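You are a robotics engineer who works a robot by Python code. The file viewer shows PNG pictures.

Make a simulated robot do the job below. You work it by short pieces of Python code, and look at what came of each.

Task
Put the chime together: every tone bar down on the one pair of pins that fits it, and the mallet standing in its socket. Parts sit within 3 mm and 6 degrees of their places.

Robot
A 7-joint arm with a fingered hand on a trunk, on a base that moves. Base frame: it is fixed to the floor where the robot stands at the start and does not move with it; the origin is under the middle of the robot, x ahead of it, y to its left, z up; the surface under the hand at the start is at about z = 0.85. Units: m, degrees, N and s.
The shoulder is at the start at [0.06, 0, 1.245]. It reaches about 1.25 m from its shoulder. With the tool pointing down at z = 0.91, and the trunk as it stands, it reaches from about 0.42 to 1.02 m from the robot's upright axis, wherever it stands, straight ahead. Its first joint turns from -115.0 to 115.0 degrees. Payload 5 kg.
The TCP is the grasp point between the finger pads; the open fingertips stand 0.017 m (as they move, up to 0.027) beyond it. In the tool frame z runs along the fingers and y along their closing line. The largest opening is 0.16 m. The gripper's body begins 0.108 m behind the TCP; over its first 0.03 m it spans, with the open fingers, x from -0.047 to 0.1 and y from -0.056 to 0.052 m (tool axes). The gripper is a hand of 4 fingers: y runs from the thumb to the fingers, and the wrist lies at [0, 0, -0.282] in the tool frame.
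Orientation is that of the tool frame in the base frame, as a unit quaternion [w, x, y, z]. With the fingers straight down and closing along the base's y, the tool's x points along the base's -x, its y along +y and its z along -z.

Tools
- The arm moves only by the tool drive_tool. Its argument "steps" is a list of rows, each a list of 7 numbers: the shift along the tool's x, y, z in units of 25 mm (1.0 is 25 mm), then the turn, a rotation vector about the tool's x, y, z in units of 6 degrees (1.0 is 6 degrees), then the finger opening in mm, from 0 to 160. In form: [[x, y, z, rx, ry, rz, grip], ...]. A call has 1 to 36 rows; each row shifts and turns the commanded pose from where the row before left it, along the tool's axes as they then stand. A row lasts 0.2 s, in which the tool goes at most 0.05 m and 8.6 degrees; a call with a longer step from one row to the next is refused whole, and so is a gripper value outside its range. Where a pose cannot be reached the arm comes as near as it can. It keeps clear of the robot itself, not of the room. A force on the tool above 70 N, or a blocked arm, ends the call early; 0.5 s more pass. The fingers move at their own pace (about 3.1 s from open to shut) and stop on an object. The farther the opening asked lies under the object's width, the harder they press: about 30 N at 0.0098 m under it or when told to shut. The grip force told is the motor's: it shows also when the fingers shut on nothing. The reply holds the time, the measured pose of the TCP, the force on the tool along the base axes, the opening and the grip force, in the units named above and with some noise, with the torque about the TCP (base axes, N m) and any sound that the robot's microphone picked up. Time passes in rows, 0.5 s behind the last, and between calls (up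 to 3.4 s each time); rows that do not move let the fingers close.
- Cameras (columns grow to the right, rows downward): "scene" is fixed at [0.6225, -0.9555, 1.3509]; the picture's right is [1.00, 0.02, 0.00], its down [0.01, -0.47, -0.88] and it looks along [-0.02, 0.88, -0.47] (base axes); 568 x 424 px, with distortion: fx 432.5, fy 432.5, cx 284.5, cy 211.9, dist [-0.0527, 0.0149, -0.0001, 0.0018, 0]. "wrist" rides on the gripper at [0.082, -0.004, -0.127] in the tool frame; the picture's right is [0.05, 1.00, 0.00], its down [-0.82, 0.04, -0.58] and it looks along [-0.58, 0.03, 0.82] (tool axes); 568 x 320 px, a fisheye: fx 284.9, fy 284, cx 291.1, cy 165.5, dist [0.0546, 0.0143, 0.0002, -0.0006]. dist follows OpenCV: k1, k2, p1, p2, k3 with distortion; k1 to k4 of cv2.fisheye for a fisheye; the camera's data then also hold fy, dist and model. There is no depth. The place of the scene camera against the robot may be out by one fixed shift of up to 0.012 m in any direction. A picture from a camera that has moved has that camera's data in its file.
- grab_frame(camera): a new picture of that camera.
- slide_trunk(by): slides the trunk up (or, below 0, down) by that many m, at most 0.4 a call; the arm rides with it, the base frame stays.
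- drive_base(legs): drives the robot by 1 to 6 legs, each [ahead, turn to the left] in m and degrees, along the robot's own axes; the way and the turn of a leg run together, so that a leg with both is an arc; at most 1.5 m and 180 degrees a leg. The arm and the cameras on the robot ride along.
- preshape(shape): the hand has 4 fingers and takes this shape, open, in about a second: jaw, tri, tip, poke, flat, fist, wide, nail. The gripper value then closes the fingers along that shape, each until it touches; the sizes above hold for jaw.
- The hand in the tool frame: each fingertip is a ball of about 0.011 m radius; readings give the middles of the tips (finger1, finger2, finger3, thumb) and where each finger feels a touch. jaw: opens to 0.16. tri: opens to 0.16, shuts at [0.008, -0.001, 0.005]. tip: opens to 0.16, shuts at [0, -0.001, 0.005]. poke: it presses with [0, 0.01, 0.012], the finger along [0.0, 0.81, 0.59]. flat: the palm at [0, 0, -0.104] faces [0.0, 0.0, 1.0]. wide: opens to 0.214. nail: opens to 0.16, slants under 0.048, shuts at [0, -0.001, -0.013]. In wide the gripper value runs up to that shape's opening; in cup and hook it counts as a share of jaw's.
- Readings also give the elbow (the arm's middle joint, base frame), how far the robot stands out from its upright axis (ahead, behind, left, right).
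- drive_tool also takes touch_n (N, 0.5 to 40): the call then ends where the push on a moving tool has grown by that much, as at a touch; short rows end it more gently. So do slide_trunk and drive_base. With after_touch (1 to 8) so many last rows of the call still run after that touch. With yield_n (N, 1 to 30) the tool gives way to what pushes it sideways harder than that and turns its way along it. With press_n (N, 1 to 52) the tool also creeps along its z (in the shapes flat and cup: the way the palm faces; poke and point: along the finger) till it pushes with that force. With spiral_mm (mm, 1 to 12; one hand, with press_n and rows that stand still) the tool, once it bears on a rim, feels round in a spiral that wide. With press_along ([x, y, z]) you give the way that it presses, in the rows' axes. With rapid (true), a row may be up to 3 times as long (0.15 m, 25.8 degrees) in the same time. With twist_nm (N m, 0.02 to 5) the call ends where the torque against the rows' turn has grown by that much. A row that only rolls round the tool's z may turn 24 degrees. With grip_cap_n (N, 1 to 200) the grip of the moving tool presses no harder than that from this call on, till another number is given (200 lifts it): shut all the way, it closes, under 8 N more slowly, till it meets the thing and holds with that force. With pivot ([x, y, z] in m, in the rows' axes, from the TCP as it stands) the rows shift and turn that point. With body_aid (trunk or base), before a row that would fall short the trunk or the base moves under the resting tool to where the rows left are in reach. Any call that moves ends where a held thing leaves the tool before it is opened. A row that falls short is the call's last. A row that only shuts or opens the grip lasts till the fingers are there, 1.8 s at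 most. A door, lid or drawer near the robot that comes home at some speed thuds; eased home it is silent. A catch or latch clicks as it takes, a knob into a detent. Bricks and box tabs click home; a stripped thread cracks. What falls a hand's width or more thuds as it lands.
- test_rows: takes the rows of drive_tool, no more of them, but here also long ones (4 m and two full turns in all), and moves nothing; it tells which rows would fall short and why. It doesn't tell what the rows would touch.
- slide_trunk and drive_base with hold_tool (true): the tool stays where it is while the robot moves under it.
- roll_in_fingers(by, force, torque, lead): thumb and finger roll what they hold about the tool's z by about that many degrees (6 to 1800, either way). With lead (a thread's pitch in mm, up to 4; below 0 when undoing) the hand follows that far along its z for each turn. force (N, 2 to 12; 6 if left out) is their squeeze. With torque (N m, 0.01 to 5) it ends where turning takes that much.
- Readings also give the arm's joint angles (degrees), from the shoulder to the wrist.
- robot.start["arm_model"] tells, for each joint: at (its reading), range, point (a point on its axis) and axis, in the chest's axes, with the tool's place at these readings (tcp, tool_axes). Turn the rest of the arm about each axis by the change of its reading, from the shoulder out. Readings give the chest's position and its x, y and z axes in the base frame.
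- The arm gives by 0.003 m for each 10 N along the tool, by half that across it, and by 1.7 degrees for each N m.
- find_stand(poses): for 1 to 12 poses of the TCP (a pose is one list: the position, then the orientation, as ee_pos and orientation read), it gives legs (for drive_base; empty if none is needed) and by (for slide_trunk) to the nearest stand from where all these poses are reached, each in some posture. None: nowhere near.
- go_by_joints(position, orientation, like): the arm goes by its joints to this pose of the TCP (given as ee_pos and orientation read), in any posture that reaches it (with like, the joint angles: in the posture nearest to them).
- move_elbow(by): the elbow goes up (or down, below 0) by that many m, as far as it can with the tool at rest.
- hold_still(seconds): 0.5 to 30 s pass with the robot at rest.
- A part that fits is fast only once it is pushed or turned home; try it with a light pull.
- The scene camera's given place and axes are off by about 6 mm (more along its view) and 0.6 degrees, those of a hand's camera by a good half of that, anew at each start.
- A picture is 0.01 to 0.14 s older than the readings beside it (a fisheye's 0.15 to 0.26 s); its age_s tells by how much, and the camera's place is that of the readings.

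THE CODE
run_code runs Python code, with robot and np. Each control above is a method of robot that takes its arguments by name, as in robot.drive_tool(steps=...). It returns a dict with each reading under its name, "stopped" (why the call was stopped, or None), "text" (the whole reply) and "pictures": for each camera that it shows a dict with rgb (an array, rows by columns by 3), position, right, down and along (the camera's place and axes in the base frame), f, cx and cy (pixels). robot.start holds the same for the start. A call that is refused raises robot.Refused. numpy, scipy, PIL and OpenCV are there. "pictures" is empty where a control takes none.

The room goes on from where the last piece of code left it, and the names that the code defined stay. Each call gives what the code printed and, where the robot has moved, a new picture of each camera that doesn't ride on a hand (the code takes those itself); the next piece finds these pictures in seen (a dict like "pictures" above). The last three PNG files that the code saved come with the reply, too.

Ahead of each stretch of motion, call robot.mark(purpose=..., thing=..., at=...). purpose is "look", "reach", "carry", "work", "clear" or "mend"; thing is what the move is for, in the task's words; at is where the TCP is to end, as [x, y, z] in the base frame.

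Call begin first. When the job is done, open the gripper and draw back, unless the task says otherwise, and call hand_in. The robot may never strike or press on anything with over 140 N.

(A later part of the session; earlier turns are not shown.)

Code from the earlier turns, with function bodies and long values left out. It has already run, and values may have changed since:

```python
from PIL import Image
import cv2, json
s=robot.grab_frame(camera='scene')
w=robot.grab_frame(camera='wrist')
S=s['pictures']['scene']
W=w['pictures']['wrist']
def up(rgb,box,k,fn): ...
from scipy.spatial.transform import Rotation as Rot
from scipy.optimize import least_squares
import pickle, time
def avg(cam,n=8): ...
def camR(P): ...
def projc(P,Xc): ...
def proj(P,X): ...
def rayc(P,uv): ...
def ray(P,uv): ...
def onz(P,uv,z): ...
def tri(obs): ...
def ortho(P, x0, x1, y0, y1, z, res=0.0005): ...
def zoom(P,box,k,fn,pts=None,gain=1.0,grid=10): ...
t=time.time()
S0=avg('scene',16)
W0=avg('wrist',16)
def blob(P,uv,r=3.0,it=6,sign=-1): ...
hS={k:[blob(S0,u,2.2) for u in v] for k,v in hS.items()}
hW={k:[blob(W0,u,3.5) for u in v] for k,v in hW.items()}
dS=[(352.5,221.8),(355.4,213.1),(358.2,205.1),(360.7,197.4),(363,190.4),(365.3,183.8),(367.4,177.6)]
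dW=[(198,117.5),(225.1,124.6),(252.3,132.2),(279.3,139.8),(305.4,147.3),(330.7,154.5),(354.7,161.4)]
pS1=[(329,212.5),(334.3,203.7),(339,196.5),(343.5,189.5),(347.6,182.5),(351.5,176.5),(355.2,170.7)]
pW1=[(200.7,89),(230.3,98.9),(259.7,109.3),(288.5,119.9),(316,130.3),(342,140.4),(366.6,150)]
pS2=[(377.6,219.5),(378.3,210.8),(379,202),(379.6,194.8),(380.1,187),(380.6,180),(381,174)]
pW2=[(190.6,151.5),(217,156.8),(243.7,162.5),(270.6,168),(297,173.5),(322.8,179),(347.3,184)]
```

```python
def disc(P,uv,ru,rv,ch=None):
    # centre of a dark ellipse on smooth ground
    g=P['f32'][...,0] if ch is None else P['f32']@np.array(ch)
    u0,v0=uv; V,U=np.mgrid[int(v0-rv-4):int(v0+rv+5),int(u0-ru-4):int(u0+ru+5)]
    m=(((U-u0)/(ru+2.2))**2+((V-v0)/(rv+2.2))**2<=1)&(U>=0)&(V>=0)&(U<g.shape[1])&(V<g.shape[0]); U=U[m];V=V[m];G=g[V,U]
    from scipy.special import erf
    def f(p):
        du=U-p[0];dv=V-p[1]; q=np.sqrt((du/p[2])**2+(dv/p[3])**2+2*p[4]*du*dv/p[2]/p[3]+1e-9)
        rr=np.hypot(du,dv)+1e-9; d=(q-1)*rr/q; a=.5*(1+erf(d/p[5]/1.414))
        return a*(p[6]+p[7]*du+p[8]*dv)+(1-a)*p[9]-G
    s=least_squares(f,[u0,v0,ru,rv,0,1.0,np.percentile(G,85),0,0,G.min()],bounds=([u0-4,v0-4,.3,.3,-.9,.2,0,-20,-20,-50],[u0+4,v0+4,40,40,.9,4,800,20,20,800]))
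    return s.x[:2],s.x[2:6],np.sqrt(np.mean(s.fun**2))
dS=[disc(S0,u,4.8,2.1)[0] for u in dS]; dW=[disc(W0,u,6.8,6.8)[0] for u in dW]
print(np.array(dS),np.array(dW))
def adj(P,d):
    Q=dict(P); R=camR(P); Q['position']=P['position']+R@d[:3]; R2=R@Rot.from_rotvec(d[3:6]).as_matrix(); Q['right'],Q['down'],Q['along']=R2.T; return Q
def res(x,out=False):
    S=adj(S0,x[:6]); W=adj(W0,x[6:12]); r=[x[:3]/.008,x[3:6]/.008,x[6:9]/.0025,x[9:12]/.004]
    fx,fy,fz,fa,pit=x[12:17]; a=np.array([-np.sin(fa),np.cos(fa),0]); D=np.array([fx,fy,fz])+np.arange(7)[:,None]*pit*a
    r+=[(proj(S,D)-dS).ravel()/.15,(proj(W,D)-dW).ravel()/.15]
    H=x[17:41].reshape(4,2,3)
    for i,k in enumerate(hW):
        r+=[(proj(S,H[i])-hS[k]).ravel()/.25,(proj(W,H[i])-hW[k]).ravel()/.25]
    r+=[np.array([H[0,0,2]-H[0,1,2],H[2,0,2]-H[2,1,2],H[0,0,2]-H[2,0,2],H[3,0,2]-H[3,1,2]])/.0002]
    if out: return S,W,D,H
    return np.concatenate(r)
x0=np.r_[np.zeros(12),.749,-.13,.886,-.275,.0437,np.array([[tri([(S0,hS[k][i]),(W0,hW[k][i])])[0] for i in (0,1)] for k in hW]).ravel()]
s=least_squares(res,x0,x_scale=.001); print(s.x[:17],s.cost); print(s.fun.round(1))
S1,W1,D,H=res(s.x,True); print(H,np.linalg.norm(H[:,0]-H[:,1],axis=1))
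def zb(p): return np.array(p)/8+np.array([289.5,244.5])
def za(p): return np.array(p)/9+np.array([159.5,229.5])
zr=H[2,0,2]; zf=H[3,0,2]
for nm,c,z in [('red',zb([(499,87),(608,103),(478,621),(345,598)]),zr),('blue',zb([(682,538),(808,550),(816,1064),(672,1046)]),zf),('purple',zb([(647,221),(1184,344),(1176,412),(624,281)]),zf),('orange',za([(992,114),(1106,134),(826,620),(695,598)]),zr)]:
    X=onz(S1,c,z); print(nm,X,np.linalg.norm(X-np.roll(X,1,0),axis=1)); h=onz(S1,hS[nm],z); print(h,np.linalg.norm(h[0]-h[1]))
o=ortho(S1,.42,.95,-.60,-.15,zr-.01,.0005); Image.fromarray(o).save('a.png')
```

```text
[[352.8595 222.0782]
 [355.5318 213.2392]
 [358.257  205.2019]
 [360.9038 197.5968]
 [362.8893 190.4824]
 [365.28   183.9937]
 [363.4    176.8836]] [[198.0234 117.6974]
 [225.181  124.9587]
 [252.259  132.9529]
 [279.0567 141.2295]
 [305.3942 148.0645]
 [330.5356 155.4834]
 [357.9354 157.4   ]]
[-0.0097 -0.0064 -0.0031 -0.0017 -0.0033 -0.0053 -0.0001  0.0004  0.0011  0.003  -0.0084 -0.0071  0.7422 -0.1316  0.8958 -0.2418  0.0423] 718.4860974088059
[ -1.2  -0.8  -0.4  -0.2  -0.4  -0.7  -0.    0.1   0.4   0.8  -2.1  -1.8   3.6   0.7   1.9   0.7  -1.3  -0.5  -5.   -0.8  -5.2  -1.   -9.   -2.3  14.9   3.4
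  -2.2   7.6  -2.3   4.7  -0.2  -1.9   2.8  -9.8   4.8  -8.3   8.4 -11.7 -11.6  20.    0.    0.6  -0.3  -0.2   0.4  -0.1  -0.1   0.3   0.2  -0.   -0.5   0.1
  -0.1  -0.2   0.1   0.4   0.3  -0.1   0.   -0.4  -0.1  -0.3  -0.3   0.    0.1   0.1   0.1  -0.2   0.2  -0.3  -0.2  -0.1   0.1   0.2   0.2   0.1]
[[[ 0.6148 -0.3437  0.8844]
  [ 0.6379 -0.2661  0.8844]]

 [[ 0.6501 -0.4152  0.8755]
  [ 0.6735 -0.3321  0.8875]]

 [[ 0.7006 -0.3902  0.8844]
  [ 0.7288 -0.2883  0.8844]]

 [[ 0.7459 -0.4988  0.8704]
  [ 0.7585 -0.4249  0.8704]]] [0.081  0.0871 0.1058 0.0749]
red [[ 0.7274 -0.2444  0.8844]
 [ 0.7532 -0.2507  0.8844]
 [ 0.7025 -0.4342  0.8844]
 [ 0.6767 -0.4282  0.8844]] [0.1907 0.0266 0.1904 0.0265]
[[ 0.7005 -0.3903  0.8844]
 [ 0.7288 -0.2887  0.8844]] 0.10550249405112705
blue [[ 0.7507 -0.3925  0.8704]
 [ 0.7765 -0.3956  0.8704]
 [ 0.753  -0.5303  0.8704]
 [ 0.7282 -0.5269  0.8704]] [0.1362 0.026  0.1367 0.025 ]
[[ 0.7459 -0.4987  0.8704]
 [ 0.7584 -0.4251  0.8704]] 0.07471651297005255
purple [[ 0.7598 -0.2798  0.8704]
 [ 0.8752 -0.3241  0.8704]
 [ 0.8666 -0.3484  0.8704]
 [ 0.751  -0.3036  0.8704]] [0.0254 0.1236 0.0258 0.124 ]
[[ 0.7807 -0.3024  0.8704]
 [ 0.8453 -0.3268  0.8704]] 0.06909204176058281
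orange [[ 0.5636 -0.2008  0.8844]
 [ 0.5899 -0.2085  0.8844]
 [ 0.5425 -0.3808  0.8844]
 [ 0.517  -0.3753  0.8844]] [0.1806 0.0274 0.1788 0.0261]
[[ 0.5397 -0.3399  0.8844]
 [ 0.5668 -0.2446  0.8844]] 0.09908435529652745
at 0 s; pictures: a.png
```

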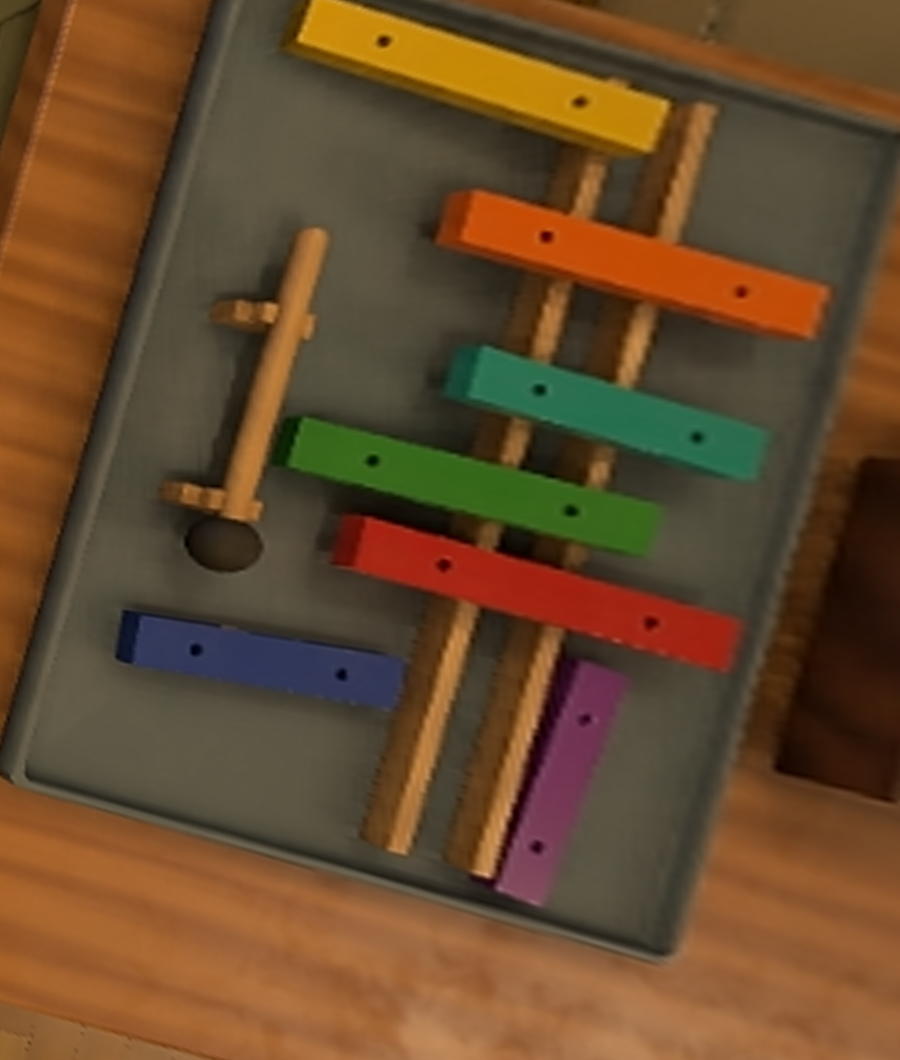

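```python
def q2R(q): return Rot.from_quat([q[1],q[2],q[3],q[0]]).as_matrix()
def R2q(R): q=Rot.from_matrix(R).as_quat(); return [q[3],q[0],q[1],q[2]]
def Rdown(hx):  # hx: heading of tool x, degrees
    a=np.radians(hx); x=np.array([np.cos(a),np.sin(a),0]); z=np.array([0,0,-1.]); return np.stack([x,np.cross(z,x),z],1)
CAMP=np.array([0.082,-0.004,-0.127])
def avg(cam,n=8):
    ims=[];ps=[]
    for i in range(n):
        r=robot.grab_frame(camera=cam); p=r['pictures'][cam]; ims.append(p['rgb'].astype(np.float32)); ps.append(p)
    P=dict(ps[-1]); P['f32']=np.mean(ims,0); P['rgb']=np.clip(P['f32']+.5,0,255).astype(np.uint8)
    for k in ('position','right','down','along'): P[k]=np.mean([q[k] for q in ps],0)
    P['possd']=np.std([q['position'] for q in ps],0)
    P['r']={k:v for k,v in r.items() if k!='pictures'}
    return P
def rows_of(poses,p0,R0):
    rows=[];p,R=p0,R0
    for q,Q,g in poses:
        rows.append([*(R.T@(q-p)/.025),*(np.degrees(Rot.from_matrix(R.T@Q).as_rotvec())/6),float(g)]); p,R=q,Q
    return [[float(v) for v in r] for r in rows]
def path(p0,R0,wps,grip,v=.04,w=7.5,blend=.03,nmin=3,ease=True):
    # wps: [(p,R),...]; rounded corners, eased ends; grip: number or function of share
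    P=[np.array(p0,float)]+[np.array(a[0],float) for a in wps]; Rs=[R0]+[a[1] for a in wps]
    pts=[];rv=[]
    for i in range(len(P)-1):
        d=Rot.from_matrix(Rs[i].T@Rs[i+1]).as_rotvec()
        c=max(np.linalg.norm(P[i+1]-P[i])/v,np.degrees(np.linalg.norm(d))/w,1e-3); n=max(2,int(c*40))
        for t in np.arange(n)/n: pts.append(P[i]+(P[i+1]-P[i])*t); rv.append(Rot.from_matrix(Rs[i]@Rot.from_rotvec(d*t).as_matrix()).as_quat())
    pts.append(P[-1]); rv.append(Rot.from_matrix(Rs[-1]).as_quat()); pts=np.array(pts); rv=np.array(rv)
    for i in range(1,len(rv)):
        if rv[i]@rv[i-1]<0: rv[i]*=-1
    N=len(pts); k=int(blend/v*40); sp=pts.copy(); sq=rv.copy()
    for i in range(N):
        h=min(k,i,N-1-i); sp[i]=pts[i-h:i+h+1].mean(0); sq[i]=rv[i-h:i+h+1].mean(0)
    C=(N-1)/40
    n=max(nmin,int(np.ceil(C))+(2 if ease else 0))
    sv=np.ones(n)
    if ease and n>=4: sv[0]=sv[-1]=.3; sv[1]=sv[-2]=.7
    elif ease and n==3: sv[0]=sv[-1]=.6
    u=np.cumsum(sv)/sv.sum(); out=[]
    for t in u:
        f=t*(N-1); i=min(int(f),N-2); a=f-i
        out.append((sp[i]*(1-a)+sp[i+1]*a,Rot.from_quat(sq[i]*(1-a)+sq[i+1]*a).as_matrix(),grip(t) if callable(grip) else grip))
    return out
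CMD={'p':np.array(robot.start['ee_pos']),'R':q2R(robot.start['orientation'])}
LOG=[]
def show(r):
    print({k:r[k] for k in r if k in('stopped','time_s','ee_pos','orientation','contact_force','moment','finger_gap','gripper_force','joint angles')})
    ex=[l for l in r['text'].split('\n') if not l.split(':')[0] in ('time_s','ee_pos','orientation','contact_force','moment','finger_gap','gripper_force','joint angles','elbow','trunk travel left (down, up)','robot x, y, heading','stands out','chest position','chest axes','shape')]
    print('  ',ex)
def run(poses,**kw):
    rows=rows_of(poses,CMD['p'],CMD['R']); r=robot.drive_tool(steps=rows,**kw); LOG.append(r); show(r)
    if r['stopped'] or 'press_n' in kw: CMD['p']=np.array(r['ee_pos']); CMD['R']=q2R(r['orientation'])
    else: CMD['p'],CMD['R']=poses[-1][0].copy(),poses[-1][1].copy()
    print('   err mm',((np.array(r['ee_pos'])-poses[-1][0])*1e3).round(1),'deg',np.degrees(Rot.from_matrix(q2R(r['orientation'])@poses[-1][1].T).as_rotvec()).round(2))
    return r
def go(wps,grip,v=.04,w=7.5,blend=.03,nmin=3,hold=0,**kw):
    ps=path(CMD['p'],CMD['R'],wps,grip,v,w,blend,nmin); ps+= [ps[-1]]*hold
    return run(ps,**kw)
def test(wps,grip=50,**kw):
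    ps=path(CMD['p'],CMD['R'],wps,grip,**kw); print(len(ps),robot.test_rows(steps=rows_of(ps,CMD['p'],CMD['R']))['text'])
ax=np.array([np.cos(np.radians(74.5)),np.sin(np.radians(74.5)),0])
tgt=np.array([0.718,-0.340,0.965])+ax*0.04
wps=[(tgt+[0,0,.04],Rdown(78)),(tgt,Rdown(74.5))]
test(wps)
robot.mark(purpose='reach',thing='red tone bar',at=[float(v) for v in tgt-[0,0,.08]])
r=go(wps,52)
W2=avg('wrist',10); print(W2['possd'],W2['position'])
zoom(W2,(0,0,568,320),3,'a.png',grid=20)
```

```text
17 every row is in reach
fingertips at the last pose, as now bent (base frame): [[0.823, -0.297, 0.956], [0.815, -0.325, 0.956], [0.807, -0.354, 0.956], [0.64, -0.277, 0.959]]
{'stopped': None, 'time_s': 3.9, 'ee_pos': [0.728, -0.3007, 0.9629], 'orientation': [-0.003, 0.797, 0.604, 0.002], 'contact_force': [0.2, -0.4, 0.0], 'moment': [-0.01, -0.03, -0.02], 'finger_gap': 0.0517, 'gripper_force': 0.1, 'joint angles': [21.2, 46.7, -4.6, 91.2, 5.4, 42.4, -12.7]}
   ['fingertips: [[0.0303, 0.0351, 0.0059], [0.0001, 0.0366, 0.006], [-0.0298, 0.0359, 0.0061], [0.0003, -0.039, 0.0034]]', "joints allow a turn about the tool's z of: [220.0, -200.0]"]
   err mm [-0.7  0.8 -2.1] deg [ 0.41  0.03 -0.19]
[0. 0. 0.] [ 0.7467 -0.2222  1.0909]
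at 4 s; pictures: scene, a.png
```

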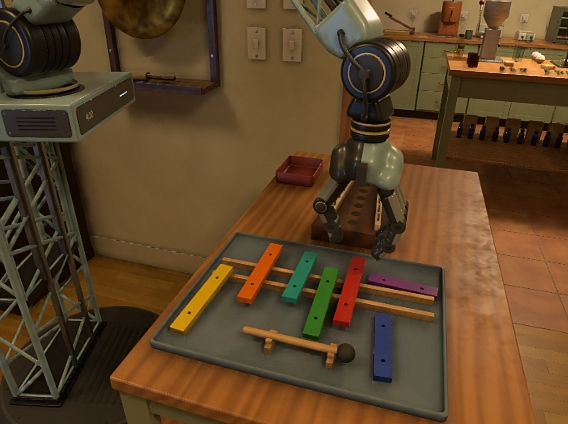

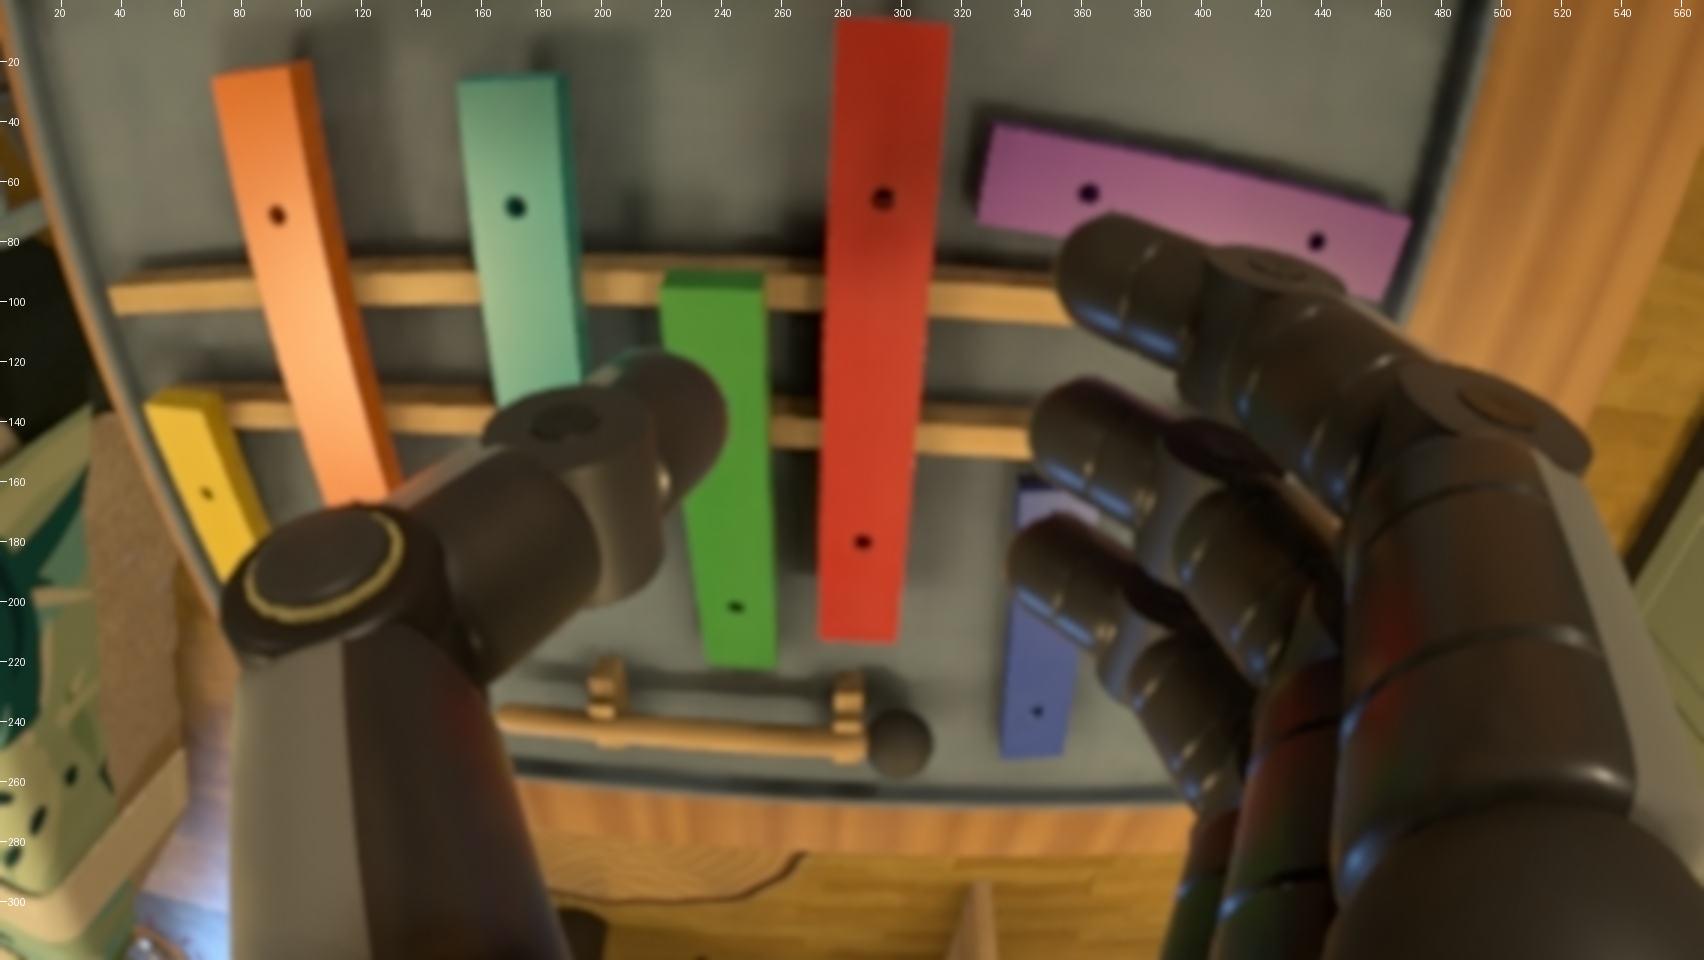

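```python
for P in (W0,W2):
    r=P['r']; print({k:(v if k!='text' else '') for k,v in r.items()}); print(repr(P['position'].tolist()),P['right'].tolist())
Rt0=q2R(robot.start['orientation']); print(Rt0.T@(W0['position']-robot.start['ee_pos']),Rt0.T@camR(W0))
Rt=q2R(r2:=LOG[-1]['orientation']); print(Rt.T@(W2['position']-LOG[-1]['ee_pos']),Rt.T@camR(W2))
def disc2(P,uv,ru,rv):
    Q=dict(P); f=P['f32']; c=(f[...,0]-f[...,1])/(f.sum(2)+1)*600+50; Q['f32']=np.stack([f[...,0]-1.12*f[...,1]+40]*3,2); return disc(Q,uv,ru,rv)
dS0=[(352.5,221.8),(355.4,213.1),(358.2,205.1),(360.7,197.4),(363,190.4),(365.3,183.8),(367.4,177.6)]
dW0=[(198,117.5),(225.1,124.6),(252.3,132.2),(279.3,139.8),(305.4,147.3),(330.7,154.5),(354.7,161.4)]
for u in dS0: print(u,disc2(S0,u,4.8,2.1))
for u in dW0: print(u,disc2(W0,u,6.8,6.8))
h2={('orange',1):(92,71.2),('teal',1):(171.4,68.6),('red',1):(293.8,65.8),('red',0):(287.2,180.2),('green',0):(245,202),('yellow',1):(68.6,164),('blue',0):(345.3,236.6),('purple',0):(362.4,64),('purple',1):(438.3,80)}
h2={k:blob(W2,u,5 if u[1]<100 else 3.5) for k,u in h2.items()}; print(h2)
zoom(W2,(200,0,400,130),8,'a.png',pts=list(h2.values()))
zoom(W2,(150,190,380,280),7,'b.png',pts=list(h2.values()))
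```

```text
{'stopped': None, 'text': '', 'taken': ''}
[0.5564999999999999, 0.0017999999999999997, 1.2685999999999997] [-0.050499999999999996, 0.9987999999999997, 0.0006]
{'stopped': None, 'text': '', 'taken': ''}
[0.7466999999999999, -0.2222, 1.0908999999999998] [0.9755, -0.2202, 0.0009]
[ 0.0816 -0.0058 -0.1266] [[ 0.0505 -0.8152 -0.577 ]
 [ 0.9987  0.0397  0.0314]
 [-0.0027 -0.5779  0.8161]]
[ 0.0815 -0.0035 -0.1274] [[ 0.0518 -0.8136 -0.5791]
 [ 0.9987  0.0405  0.0324]
 [-0.0029 -0.58    0.8146]]
(352.5, 221.8) (array([352.6592, 221.9062]), array([ 5.2312,  2.4401, -0.2143,  1.759 ]), np.float64(1.234905753753132))
(355.4, 213.1) (array([355.5561, 213.2179]), array([ 7.3024,  3.9759, -0.1468,  4.    ]), np.float64(1.586219403014338))
(358.2, 205.1) (array([358.5057, 205.2023]), array([ 4.8682,  2.1416, -0.3485,  1.7704]), np.float64(1.7172183361489624))
(360.7, 197.4) (array([361.3408, 197.6153]), array([ 4.6715,  1.914 , -0.3618,  1.4923]), np.float64(1.8893998917170705))
(363, 190.4) (array([362.4886, 190.349 ]), array([ 7.1304,  3.6019, -0.2609,  4.    ]), np.float64(1.6477011014536262))
(365.3, 183.8) (array([365.1858, 183.804 ]), array([ 3.652 ,  1.4674, -0.3905,  1.0746]), np.float64(1.7287526774188215))
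(367.4, 177.6) (array([366.7528, 177.466 ]), array([ 3.6142,  1.5401, -0.3425,  0.9987]), np.float64(1.239933037478354))
(198, 117.5) (array([198.1853, 117.6453]), array([ 5.963 ,  6.4778, -0.0542,  1.7135]), np.float64(0.9648715718172577))
(225.1, 124.6) (array([225.1565, 125.0929]), array([ 6.1298,  6.5359, -0.0398,  1.5981]), np.float64(1.2037975580044828))
(252.3, 132.2) (array([252.2885, 132.6279]), array([6.4855, 6.6176, 0.071 , 1.7502]), np.float64(1.3497154075702944))
(279.3, 139.8) (array([279.3504, 140.0652]), array([6.2889, 6.2656, 0.0863, 1.6362]), np.float64(1.3628458316082241))
(305.4, 147.3) (array([305.5595, 147.5789]), array([6.2656, 6.5322, 0.1653, 1.985 ]), np.float64(1.5606930414355316))
(330.7, 154.5) (array([330.7564, 154.954 ]), array([6.05  , 5.9846, 0.2203, 1.8722]), np.float64(1.4505822557545174))
(354.7, 161.4) (array([354.9369, 161.5945]), array([5.7697, 5.4499, 0.2061, 1.6153]), np.float64(1.101912906389897))
{('orange', 1): array([92.0862, 71.4285]), ('teal', 1): array([171.5287,  68.6768]), ('red', 1): array([294.0254,  65.1855]), ('red', 0): array([287.1948, 180.1993]), ('green', 0): array([244.8433, 201.907 ]), ('yellow', 1): array([ 68.5573, 164.102 ]), ('blue', 0): array([345.4476, 236.6643]), ('purple', 0): array([362.5194,  64.0496]), ('purple', 1): array([438.465 ,  80.1826])}
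at 4 s; pictures: a.png, b.png
```

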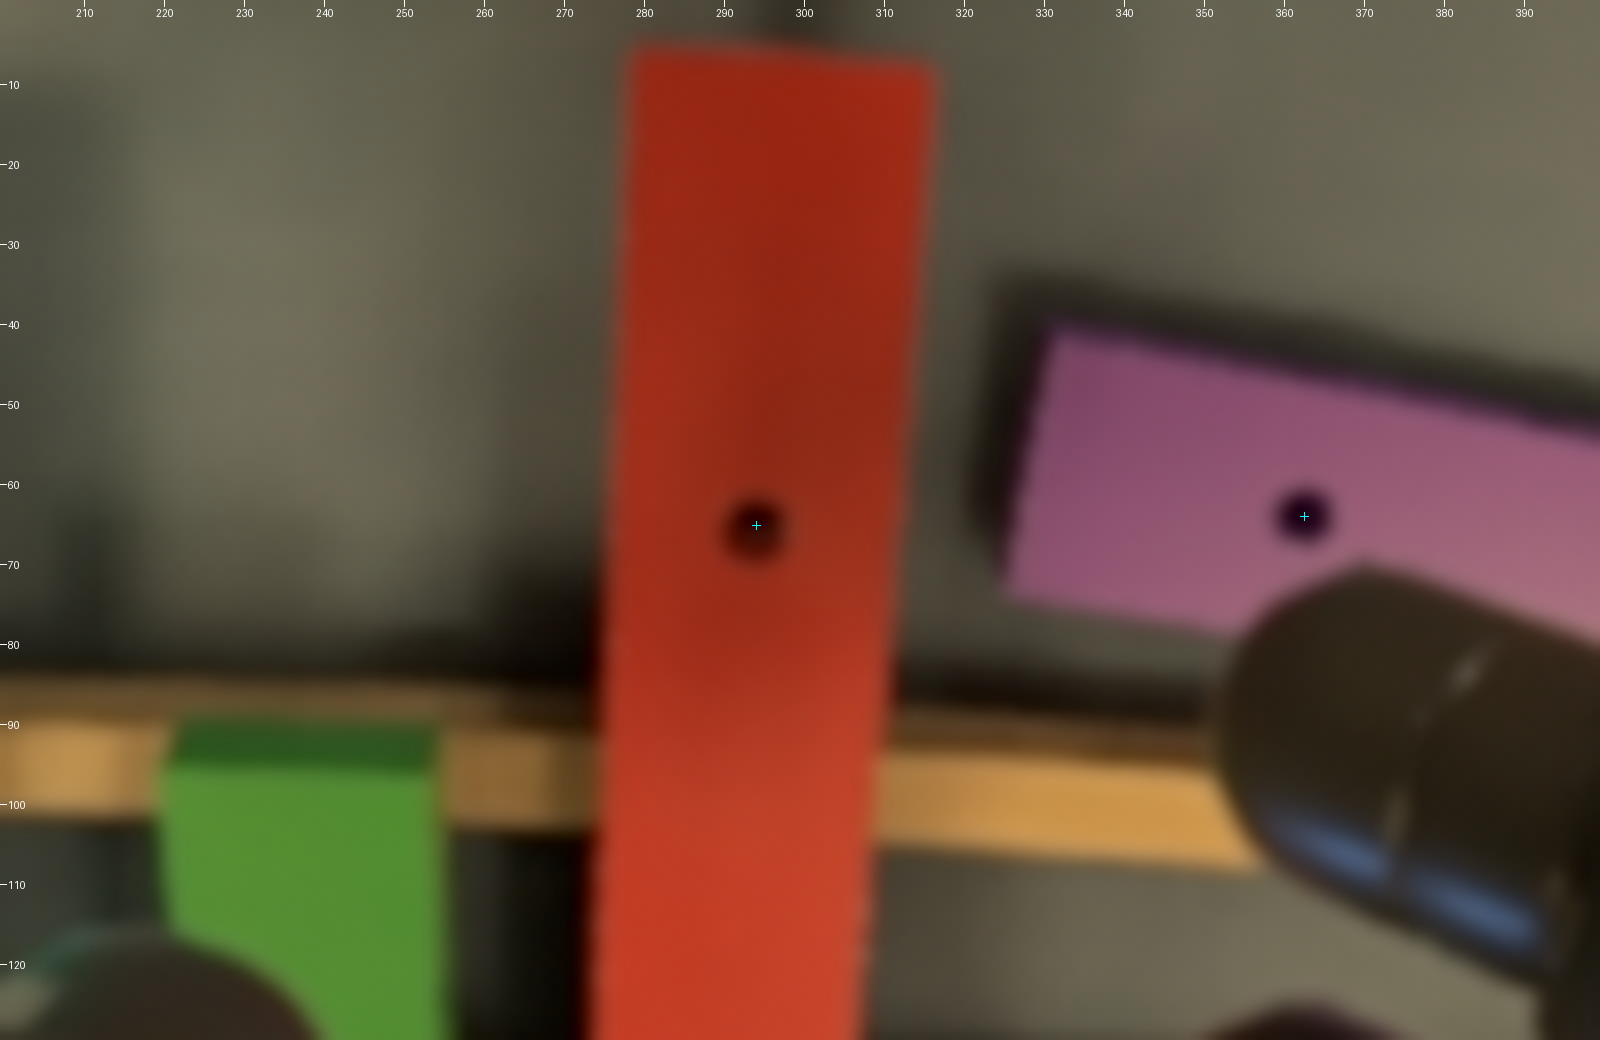

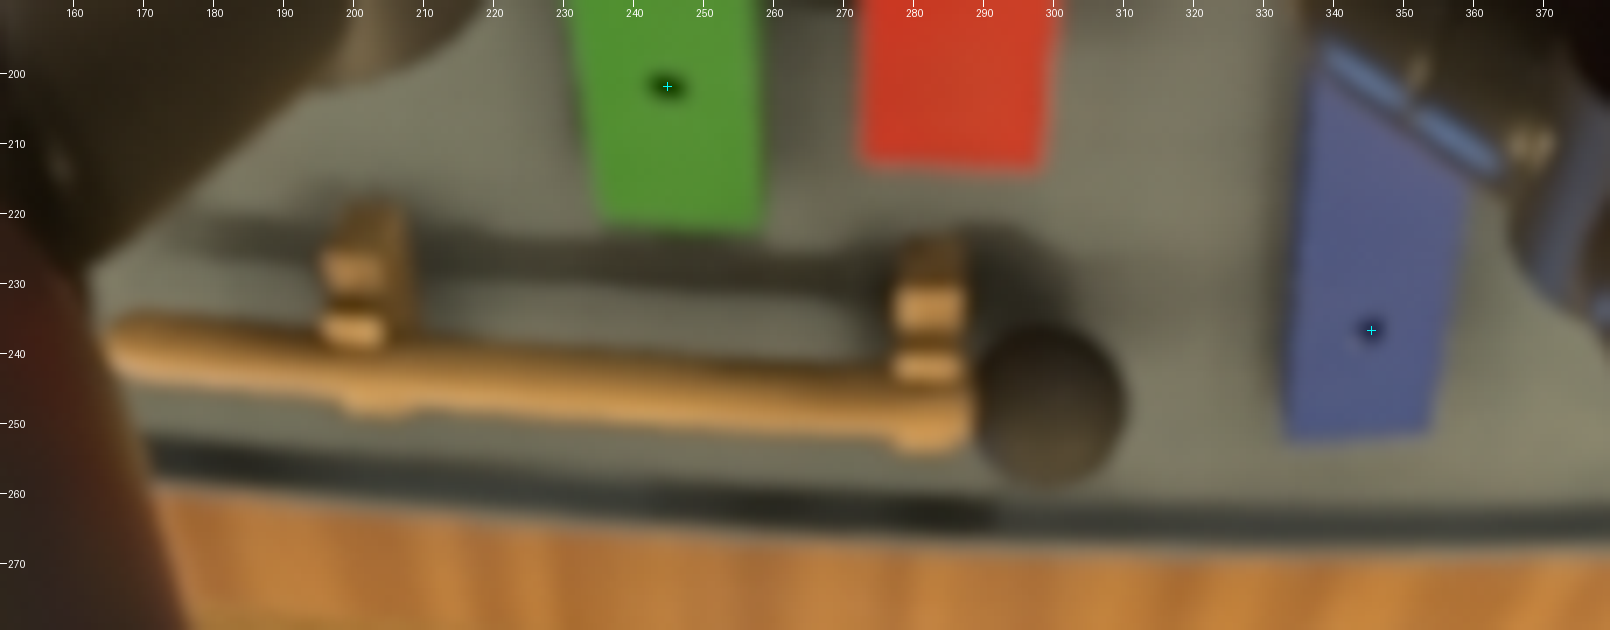

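```python
dS=np.array(dS0)+[.1,.05]; dW=np.array(dW0)+[.1,.3]
h2[('red',1)]=np.array([293.8,65.7])
VIEWS={'S0':S0,'W0':W0,'W2':W2}
OBS=[] # view, name, uv, sigma
for k in hS:
    for i in (0,1): OBS.append(('S0',(k,i),hS[k][i],.25))
for k in hW:
    for i in (0,1): OBS.append(('W0',(k,i),hW[k][i],.25))
OBS.append(('W0',('orange',1),np.array([114,2.]),.6))
for k,u in h2.items(): OBS.append(('W2',k,u,.25))
for i in range(7): OBS+= [('S0',('disc',i),dS[i],.3),('W0',('disc',i),dW[i],.3)]
for i in range(7): OBS+= [('S0',('pinA',i),np.array(pS1[i]),.6),('W0',('pinA',i),np.array(pW1[i]),.6),('S0',('pinB',i),np.array(pS2[i]),.6),('W0',('pinB',i),np.array(pW2[i]),.6)]
OBS+=[('S0',('ball',0),np.array([335.7*0+345.3,352.4]),.4),('W0',('ball',0),np.array([20,90.5]),.5),('W2',('ball',0),np.array([299.3,247.5]),.4)]
OBS+=[('S0',('sock',0),np.array([370.5,159.7]),.4),('W0',('sock',0),np.array([384.2,182.3]),.4)]
def framepts(F):
    fx,fy,fz,fa,pit,s0,ds,zr=F[:8]; a=np.array([-np.sin(fa),np.cos(fa),0]); b=np.array([np.cos(fa),np.sin(fa),0]); o={}
    for i in range(7):
        c=np.array([fx,fy,fz])+i*pit*a; o[('disc',i)]=c; h=(s0-ds*i)/2
        o[('pinA',i)]=c-b*h+[0,0,zr]; o[('pinB',i)]=c+b*h+[0,0,zr]
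        if len(F)>8: o[('tipA',i)]=c-b*h+[0,0,zr+F[8]]; o[('tipB',i)]=c+b*h+[0,0,zr+F[8]]
    return o
F0=np.array([.745,-.13,.89,-.27,.0437,.106,.0062,.015,.015])
PTS={}
def BA(verbose=True,psd=.0003,asd=.001):
    global F0,CW,CS,PTS,DV
    fp=framepts(F0); names=sorted({o[1] for o in OBS if o[1] not in fp},key=str); wv=[k for k in VIEWS if k[0]=='W']
    for n in names:
        if n not in PTS:
            ob=[(VIEWS[o[0]],o[2]) for o in OBS if o[1]==n]; PTS[n]=tri(ob)[0] if len(ob)>1 else onz(ob[0][0],ob[0][1],.87)[0]
    nF=len(F0); by={v:[o for o in OBS if o[0]==v] for v in VIEWS}
    def unpack(x):
        dv={k:x[12+nF+6*i:18+nF+6*i] for i,k in enumerate(wv)}; X=x[12+nF+6*len(wv):].reshape(-1,3); pt=dict(zip(names,X)); pt.update(framepts(x[12:12+nF])); return dv,pt
    def res(x,det=False):
        dv,pt=unpack(x); r=[x[:3]/.008,x[3:6]/.008,x[6:9]/.0025,x[9:12]/.004,[(x[20]-.015)/.01]]; D={}
        for k in wv: r+=[dv[k][:3]/psd,dv[k][3:]/asd]
        for v,ob in by.items():
            if not ob: continue
            P=adj(VIEWS[v],x[:6]) if v[0]=='S' else adj(VIEWS[v],x[6:12]+dv[v])
            e=proj(P,np.array([pt[o[1]] for o in ob]))-np.array([o[2] for o in ob]); D[v]=[(o[1],ee.round(2).tolist()) for o,ee in zip(ob,e)]
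            r.append((e/np.array([o[3] for o in ob])[:,None]).ravel())
        z=lambda k,i:pt[(k,i)][2]
        r.append(np.array([z('red',0)-z('red',1),z('teal',0)-z('teal',1),z('orange',0)-z('orange',1),z('red',0)-z('teal',0),z('red',0)-z('orange',0),z('blue',0)-z('blue',1),z('purple',0)-z('purple',1),z('blue',0)-z('purple',0)])/.00015)
        r.append([(np.linalg.norm(pt[(k,0)]-pt[(k,1)])-(x[17]-x[18]*i))/.0003 for i,k in enumerate(ORDER)])
        if det: return D
        return np.concatenate(r)
    x0=np.r_[np.zeros(12),F0,np.zeros(6*len(wv)),np.array([PTS[n] for n in names]).ravel()]
    s=least_squares(res,x0,x_scale=.001,loss='soft_l1',f_scale=2); x=s.x; DV,pt=unpack(x); PTS.update(pt); CS=x[:6];CW=x[6:12];F0=x[12:12+nF]
    sd=np.sqrt(np.diag(np.linalg.pinv(s.jac.T@s.jac)))
    print('cost',s.cost,len(s.fun),'\nCS',CS,'\nCW',CW,'sd',sd[6:12],'\nF',F0*1e3,'sd',sd[12:12+nF]*1e3)
    for k in DV: print(k,(DV[k]*1e3).round(2))
    if verbose:
        for v,d in res(x,True).items(): print(v,[q for q in d if np.hypot(*q[1])>.5])
ORDER=['red','orange','yellow','green','teal','blue','purple']
BA()
for k in ORDER: print(k,PTS[(k,0)],PTS[(k,1)],np.linalg.norm(PTS[(k,0)]-PTS[(k,1)]))
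print(PTS[('ball',0)],PTS[('sock',0)])
def cal(P,name=None): return adj(P,CS) if P['model']!='fisheye' else adj(P,CW+(DV[name] if name else 0))
S1=cal(S0); Wc=cal(W2,'W2'); zr=PTS[('red',0)][2]; zf=PTS[('blue',0)][2]
def vert(P,top,z,bot):
    X=onz(P,top,z)[0]; f=lambda t:(proj(P,X-[0,0,t[0]])[0]-bot); return least_squares(f,[.01]).x
print('thick',vert(S1,zb((816,1064)),zf,zb((812,1103))),vert(S1,zb((478,621)),zr,zb((472,660))),vert(S1,za((826,620)),zr,za((822,668))))
print('rail h',vert(S1,zb((1152,572)),zr-.01,zb((1144,620))))
o=ortho(Wc,.62,.92,-.45,-.2,zr-.01,.00025); Image.fromarray(o).save('a.png')
print(onz(Wc,[(278.3,4.8),(317,7.5),(298.3,214.2),(272.3,213)],zr))
```

```text
cost 14.240607203119213 198 
CS [-0.0066 -0.0092  0.0075 -0.0016  0.0001 -0.0137] 
CW [ 0.0003  0.0054  0.0038  0.0004 -0.0028 -0.0053] sd [0.0012 0.0023 0.0029 0.0023 0.0027 0.0034] 
F [ 745.6468 -126.7354  898.7404 -266.9037   41.9123  104.7801    6.0641   15.1843   15.    ] sd [ 0.9725  0.8805  3.9294  4.3261  0.1804  0.6597  0.0951  0.3912 10.    ]
W0 [ 0.02  0.05 -0.02 -0.12 -0.16  0.35]
W2 [-0.01  0.    0.06  0.15 -0.01 -0.65]
S0 []
W0 []
W2 []
red [ 0.7065 -0.3836  0.8864] [ 0.7346 -0.2826  0.8865] 0.10483750012132145
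orange [ 0.547  -0.3357  0.8864] [ 0.5738 -0.2406  0.8864] 0.09871477407052634
yellow [ 0.4491 -0.4038  0.8759] [ 0.4815 -0.3174  0.8842] 0.0926519028263679
green [ 0.6564 -0.4087  0.8775] [ 0.6796 -0.3263  0.8897] 0.08651771007846511
teal [ 0.6214 -0.3383  0.8864] [ 0.6444 -0.2612  0.8864] 0.08042134542920852
blue [ 0.7515 -0.4911  0.8727] [ 0.7641 -0.4177  0.8727] 0.07444006229280226
purple [ 0.7868 -0.2951  0.8726] [ 0.8511 -0.3186  0.8726] 0.0684795718285338
[ 0.6969 -0.4867  0.882 ] [0.8235 0.1592 0.9336]
thick [0.0097] [0.0102] [0.0114]
rail h [0.0128]
[[ 0.7337 -0.2378  0.8864]
 [ 0.7588 -0.245   0.8864]
 [ 0.7076 -0.4285  0.8864]
 [ 0.6824 -0.4213  0.8864]]
at 4 s; pictures: a.png
```

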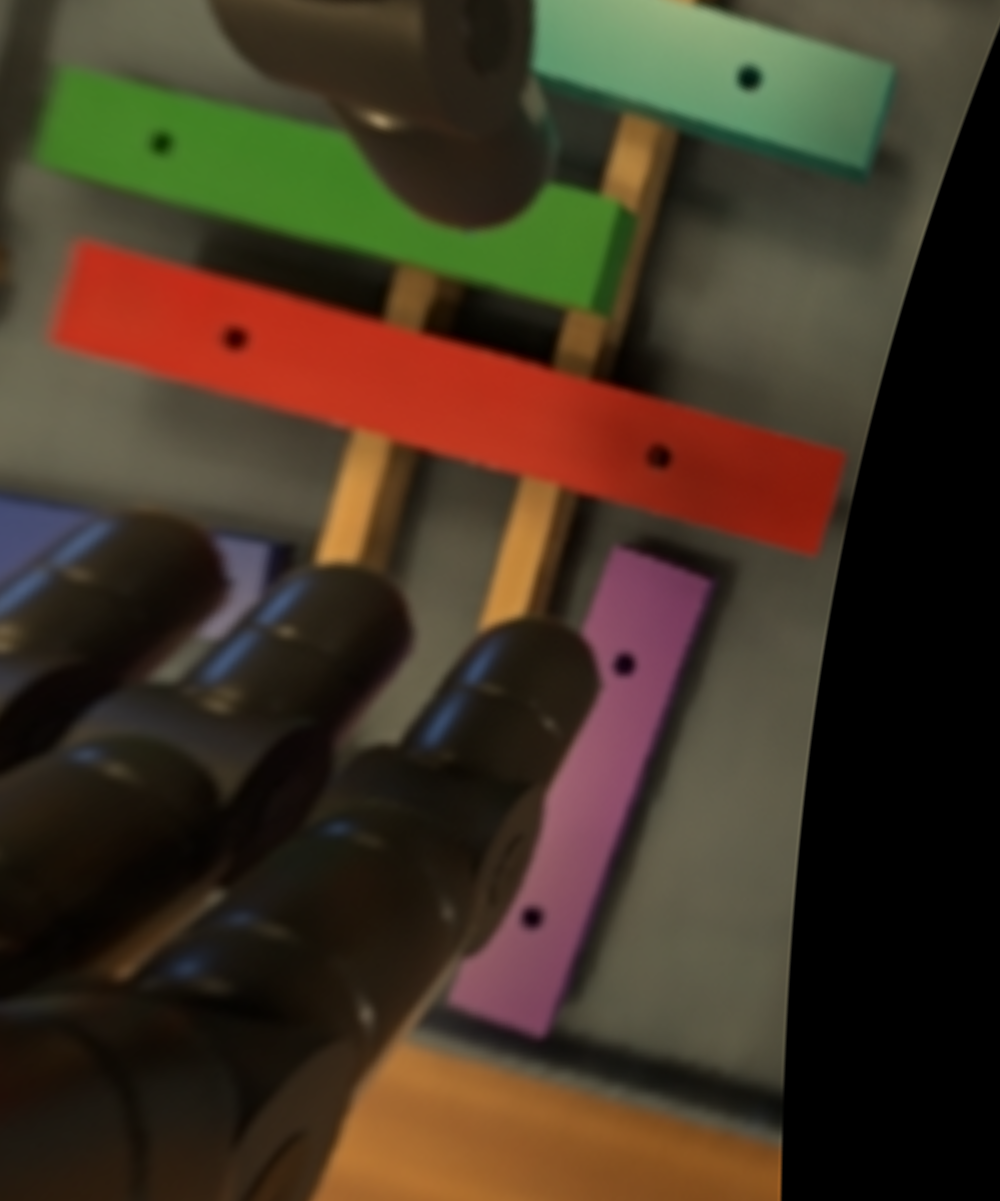

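```python
RCT=np.array([[ 0.0512,-0.8144,-0.578],[0.9987,0.0401,0.0319],[-0.0028,-0.579,0.8153]]); u_,_,v_=np.linalg.svd(RCT); RCT=u_@v_
def toolcam(P,d=None):
    Q=dict(P); Q['position']=CAMP.copy(); Q['right'],Q['down'],Q['along']=RCT.T; return adj(Q,CW if d is None else d)
def circ(P,c,r,n=24):
    d=c-P['position']; L=np.linalg.norm(d); d=d/L; a=np.cross(d,[1,0,0]); a/=np.linalg.norm(a); b=np.cross(d,a); s=r/L; t=np.arange(n)*2*np.pi/n
    return proj(P,P['position']+np.sqrt(1-s*s)*d+s*(np.outer(np.cos(t),a)+np.outer(np.sin(t),b)))
T=toolcam(W2); ft=np.array(LOG[-1]['fingertips'])
zoom(W2,(150,50,420,230),6,'a.png',pts=np.vstack([circ(T,c,r) for c,r in zip(ft,[.011,.011,.011,.013])]),gain=1.6)
T=toolcam(W0); ft0=np.array(robot.start['fingertips'])
zoom(W0,(60,60,540,240),3,'b.png',pts=np.vstack([circ(T,c,r) for c,r in zip(ft0,[.011,.011,.011,.013])]),gain=1.6)
S2=avg('scene',4); zoom(S2,(295,170,425,280),10,'c.png',gain=1.8,pts=np.vstack([circ(cal(S2),CMD['R']@c+LOG[-1]['ee_pos'],r,10) for c,r in zip(ft,[.011,.011,.011,.013])]))
```

```text
at 4 s; pictures: a.png, b.png, c.png
```

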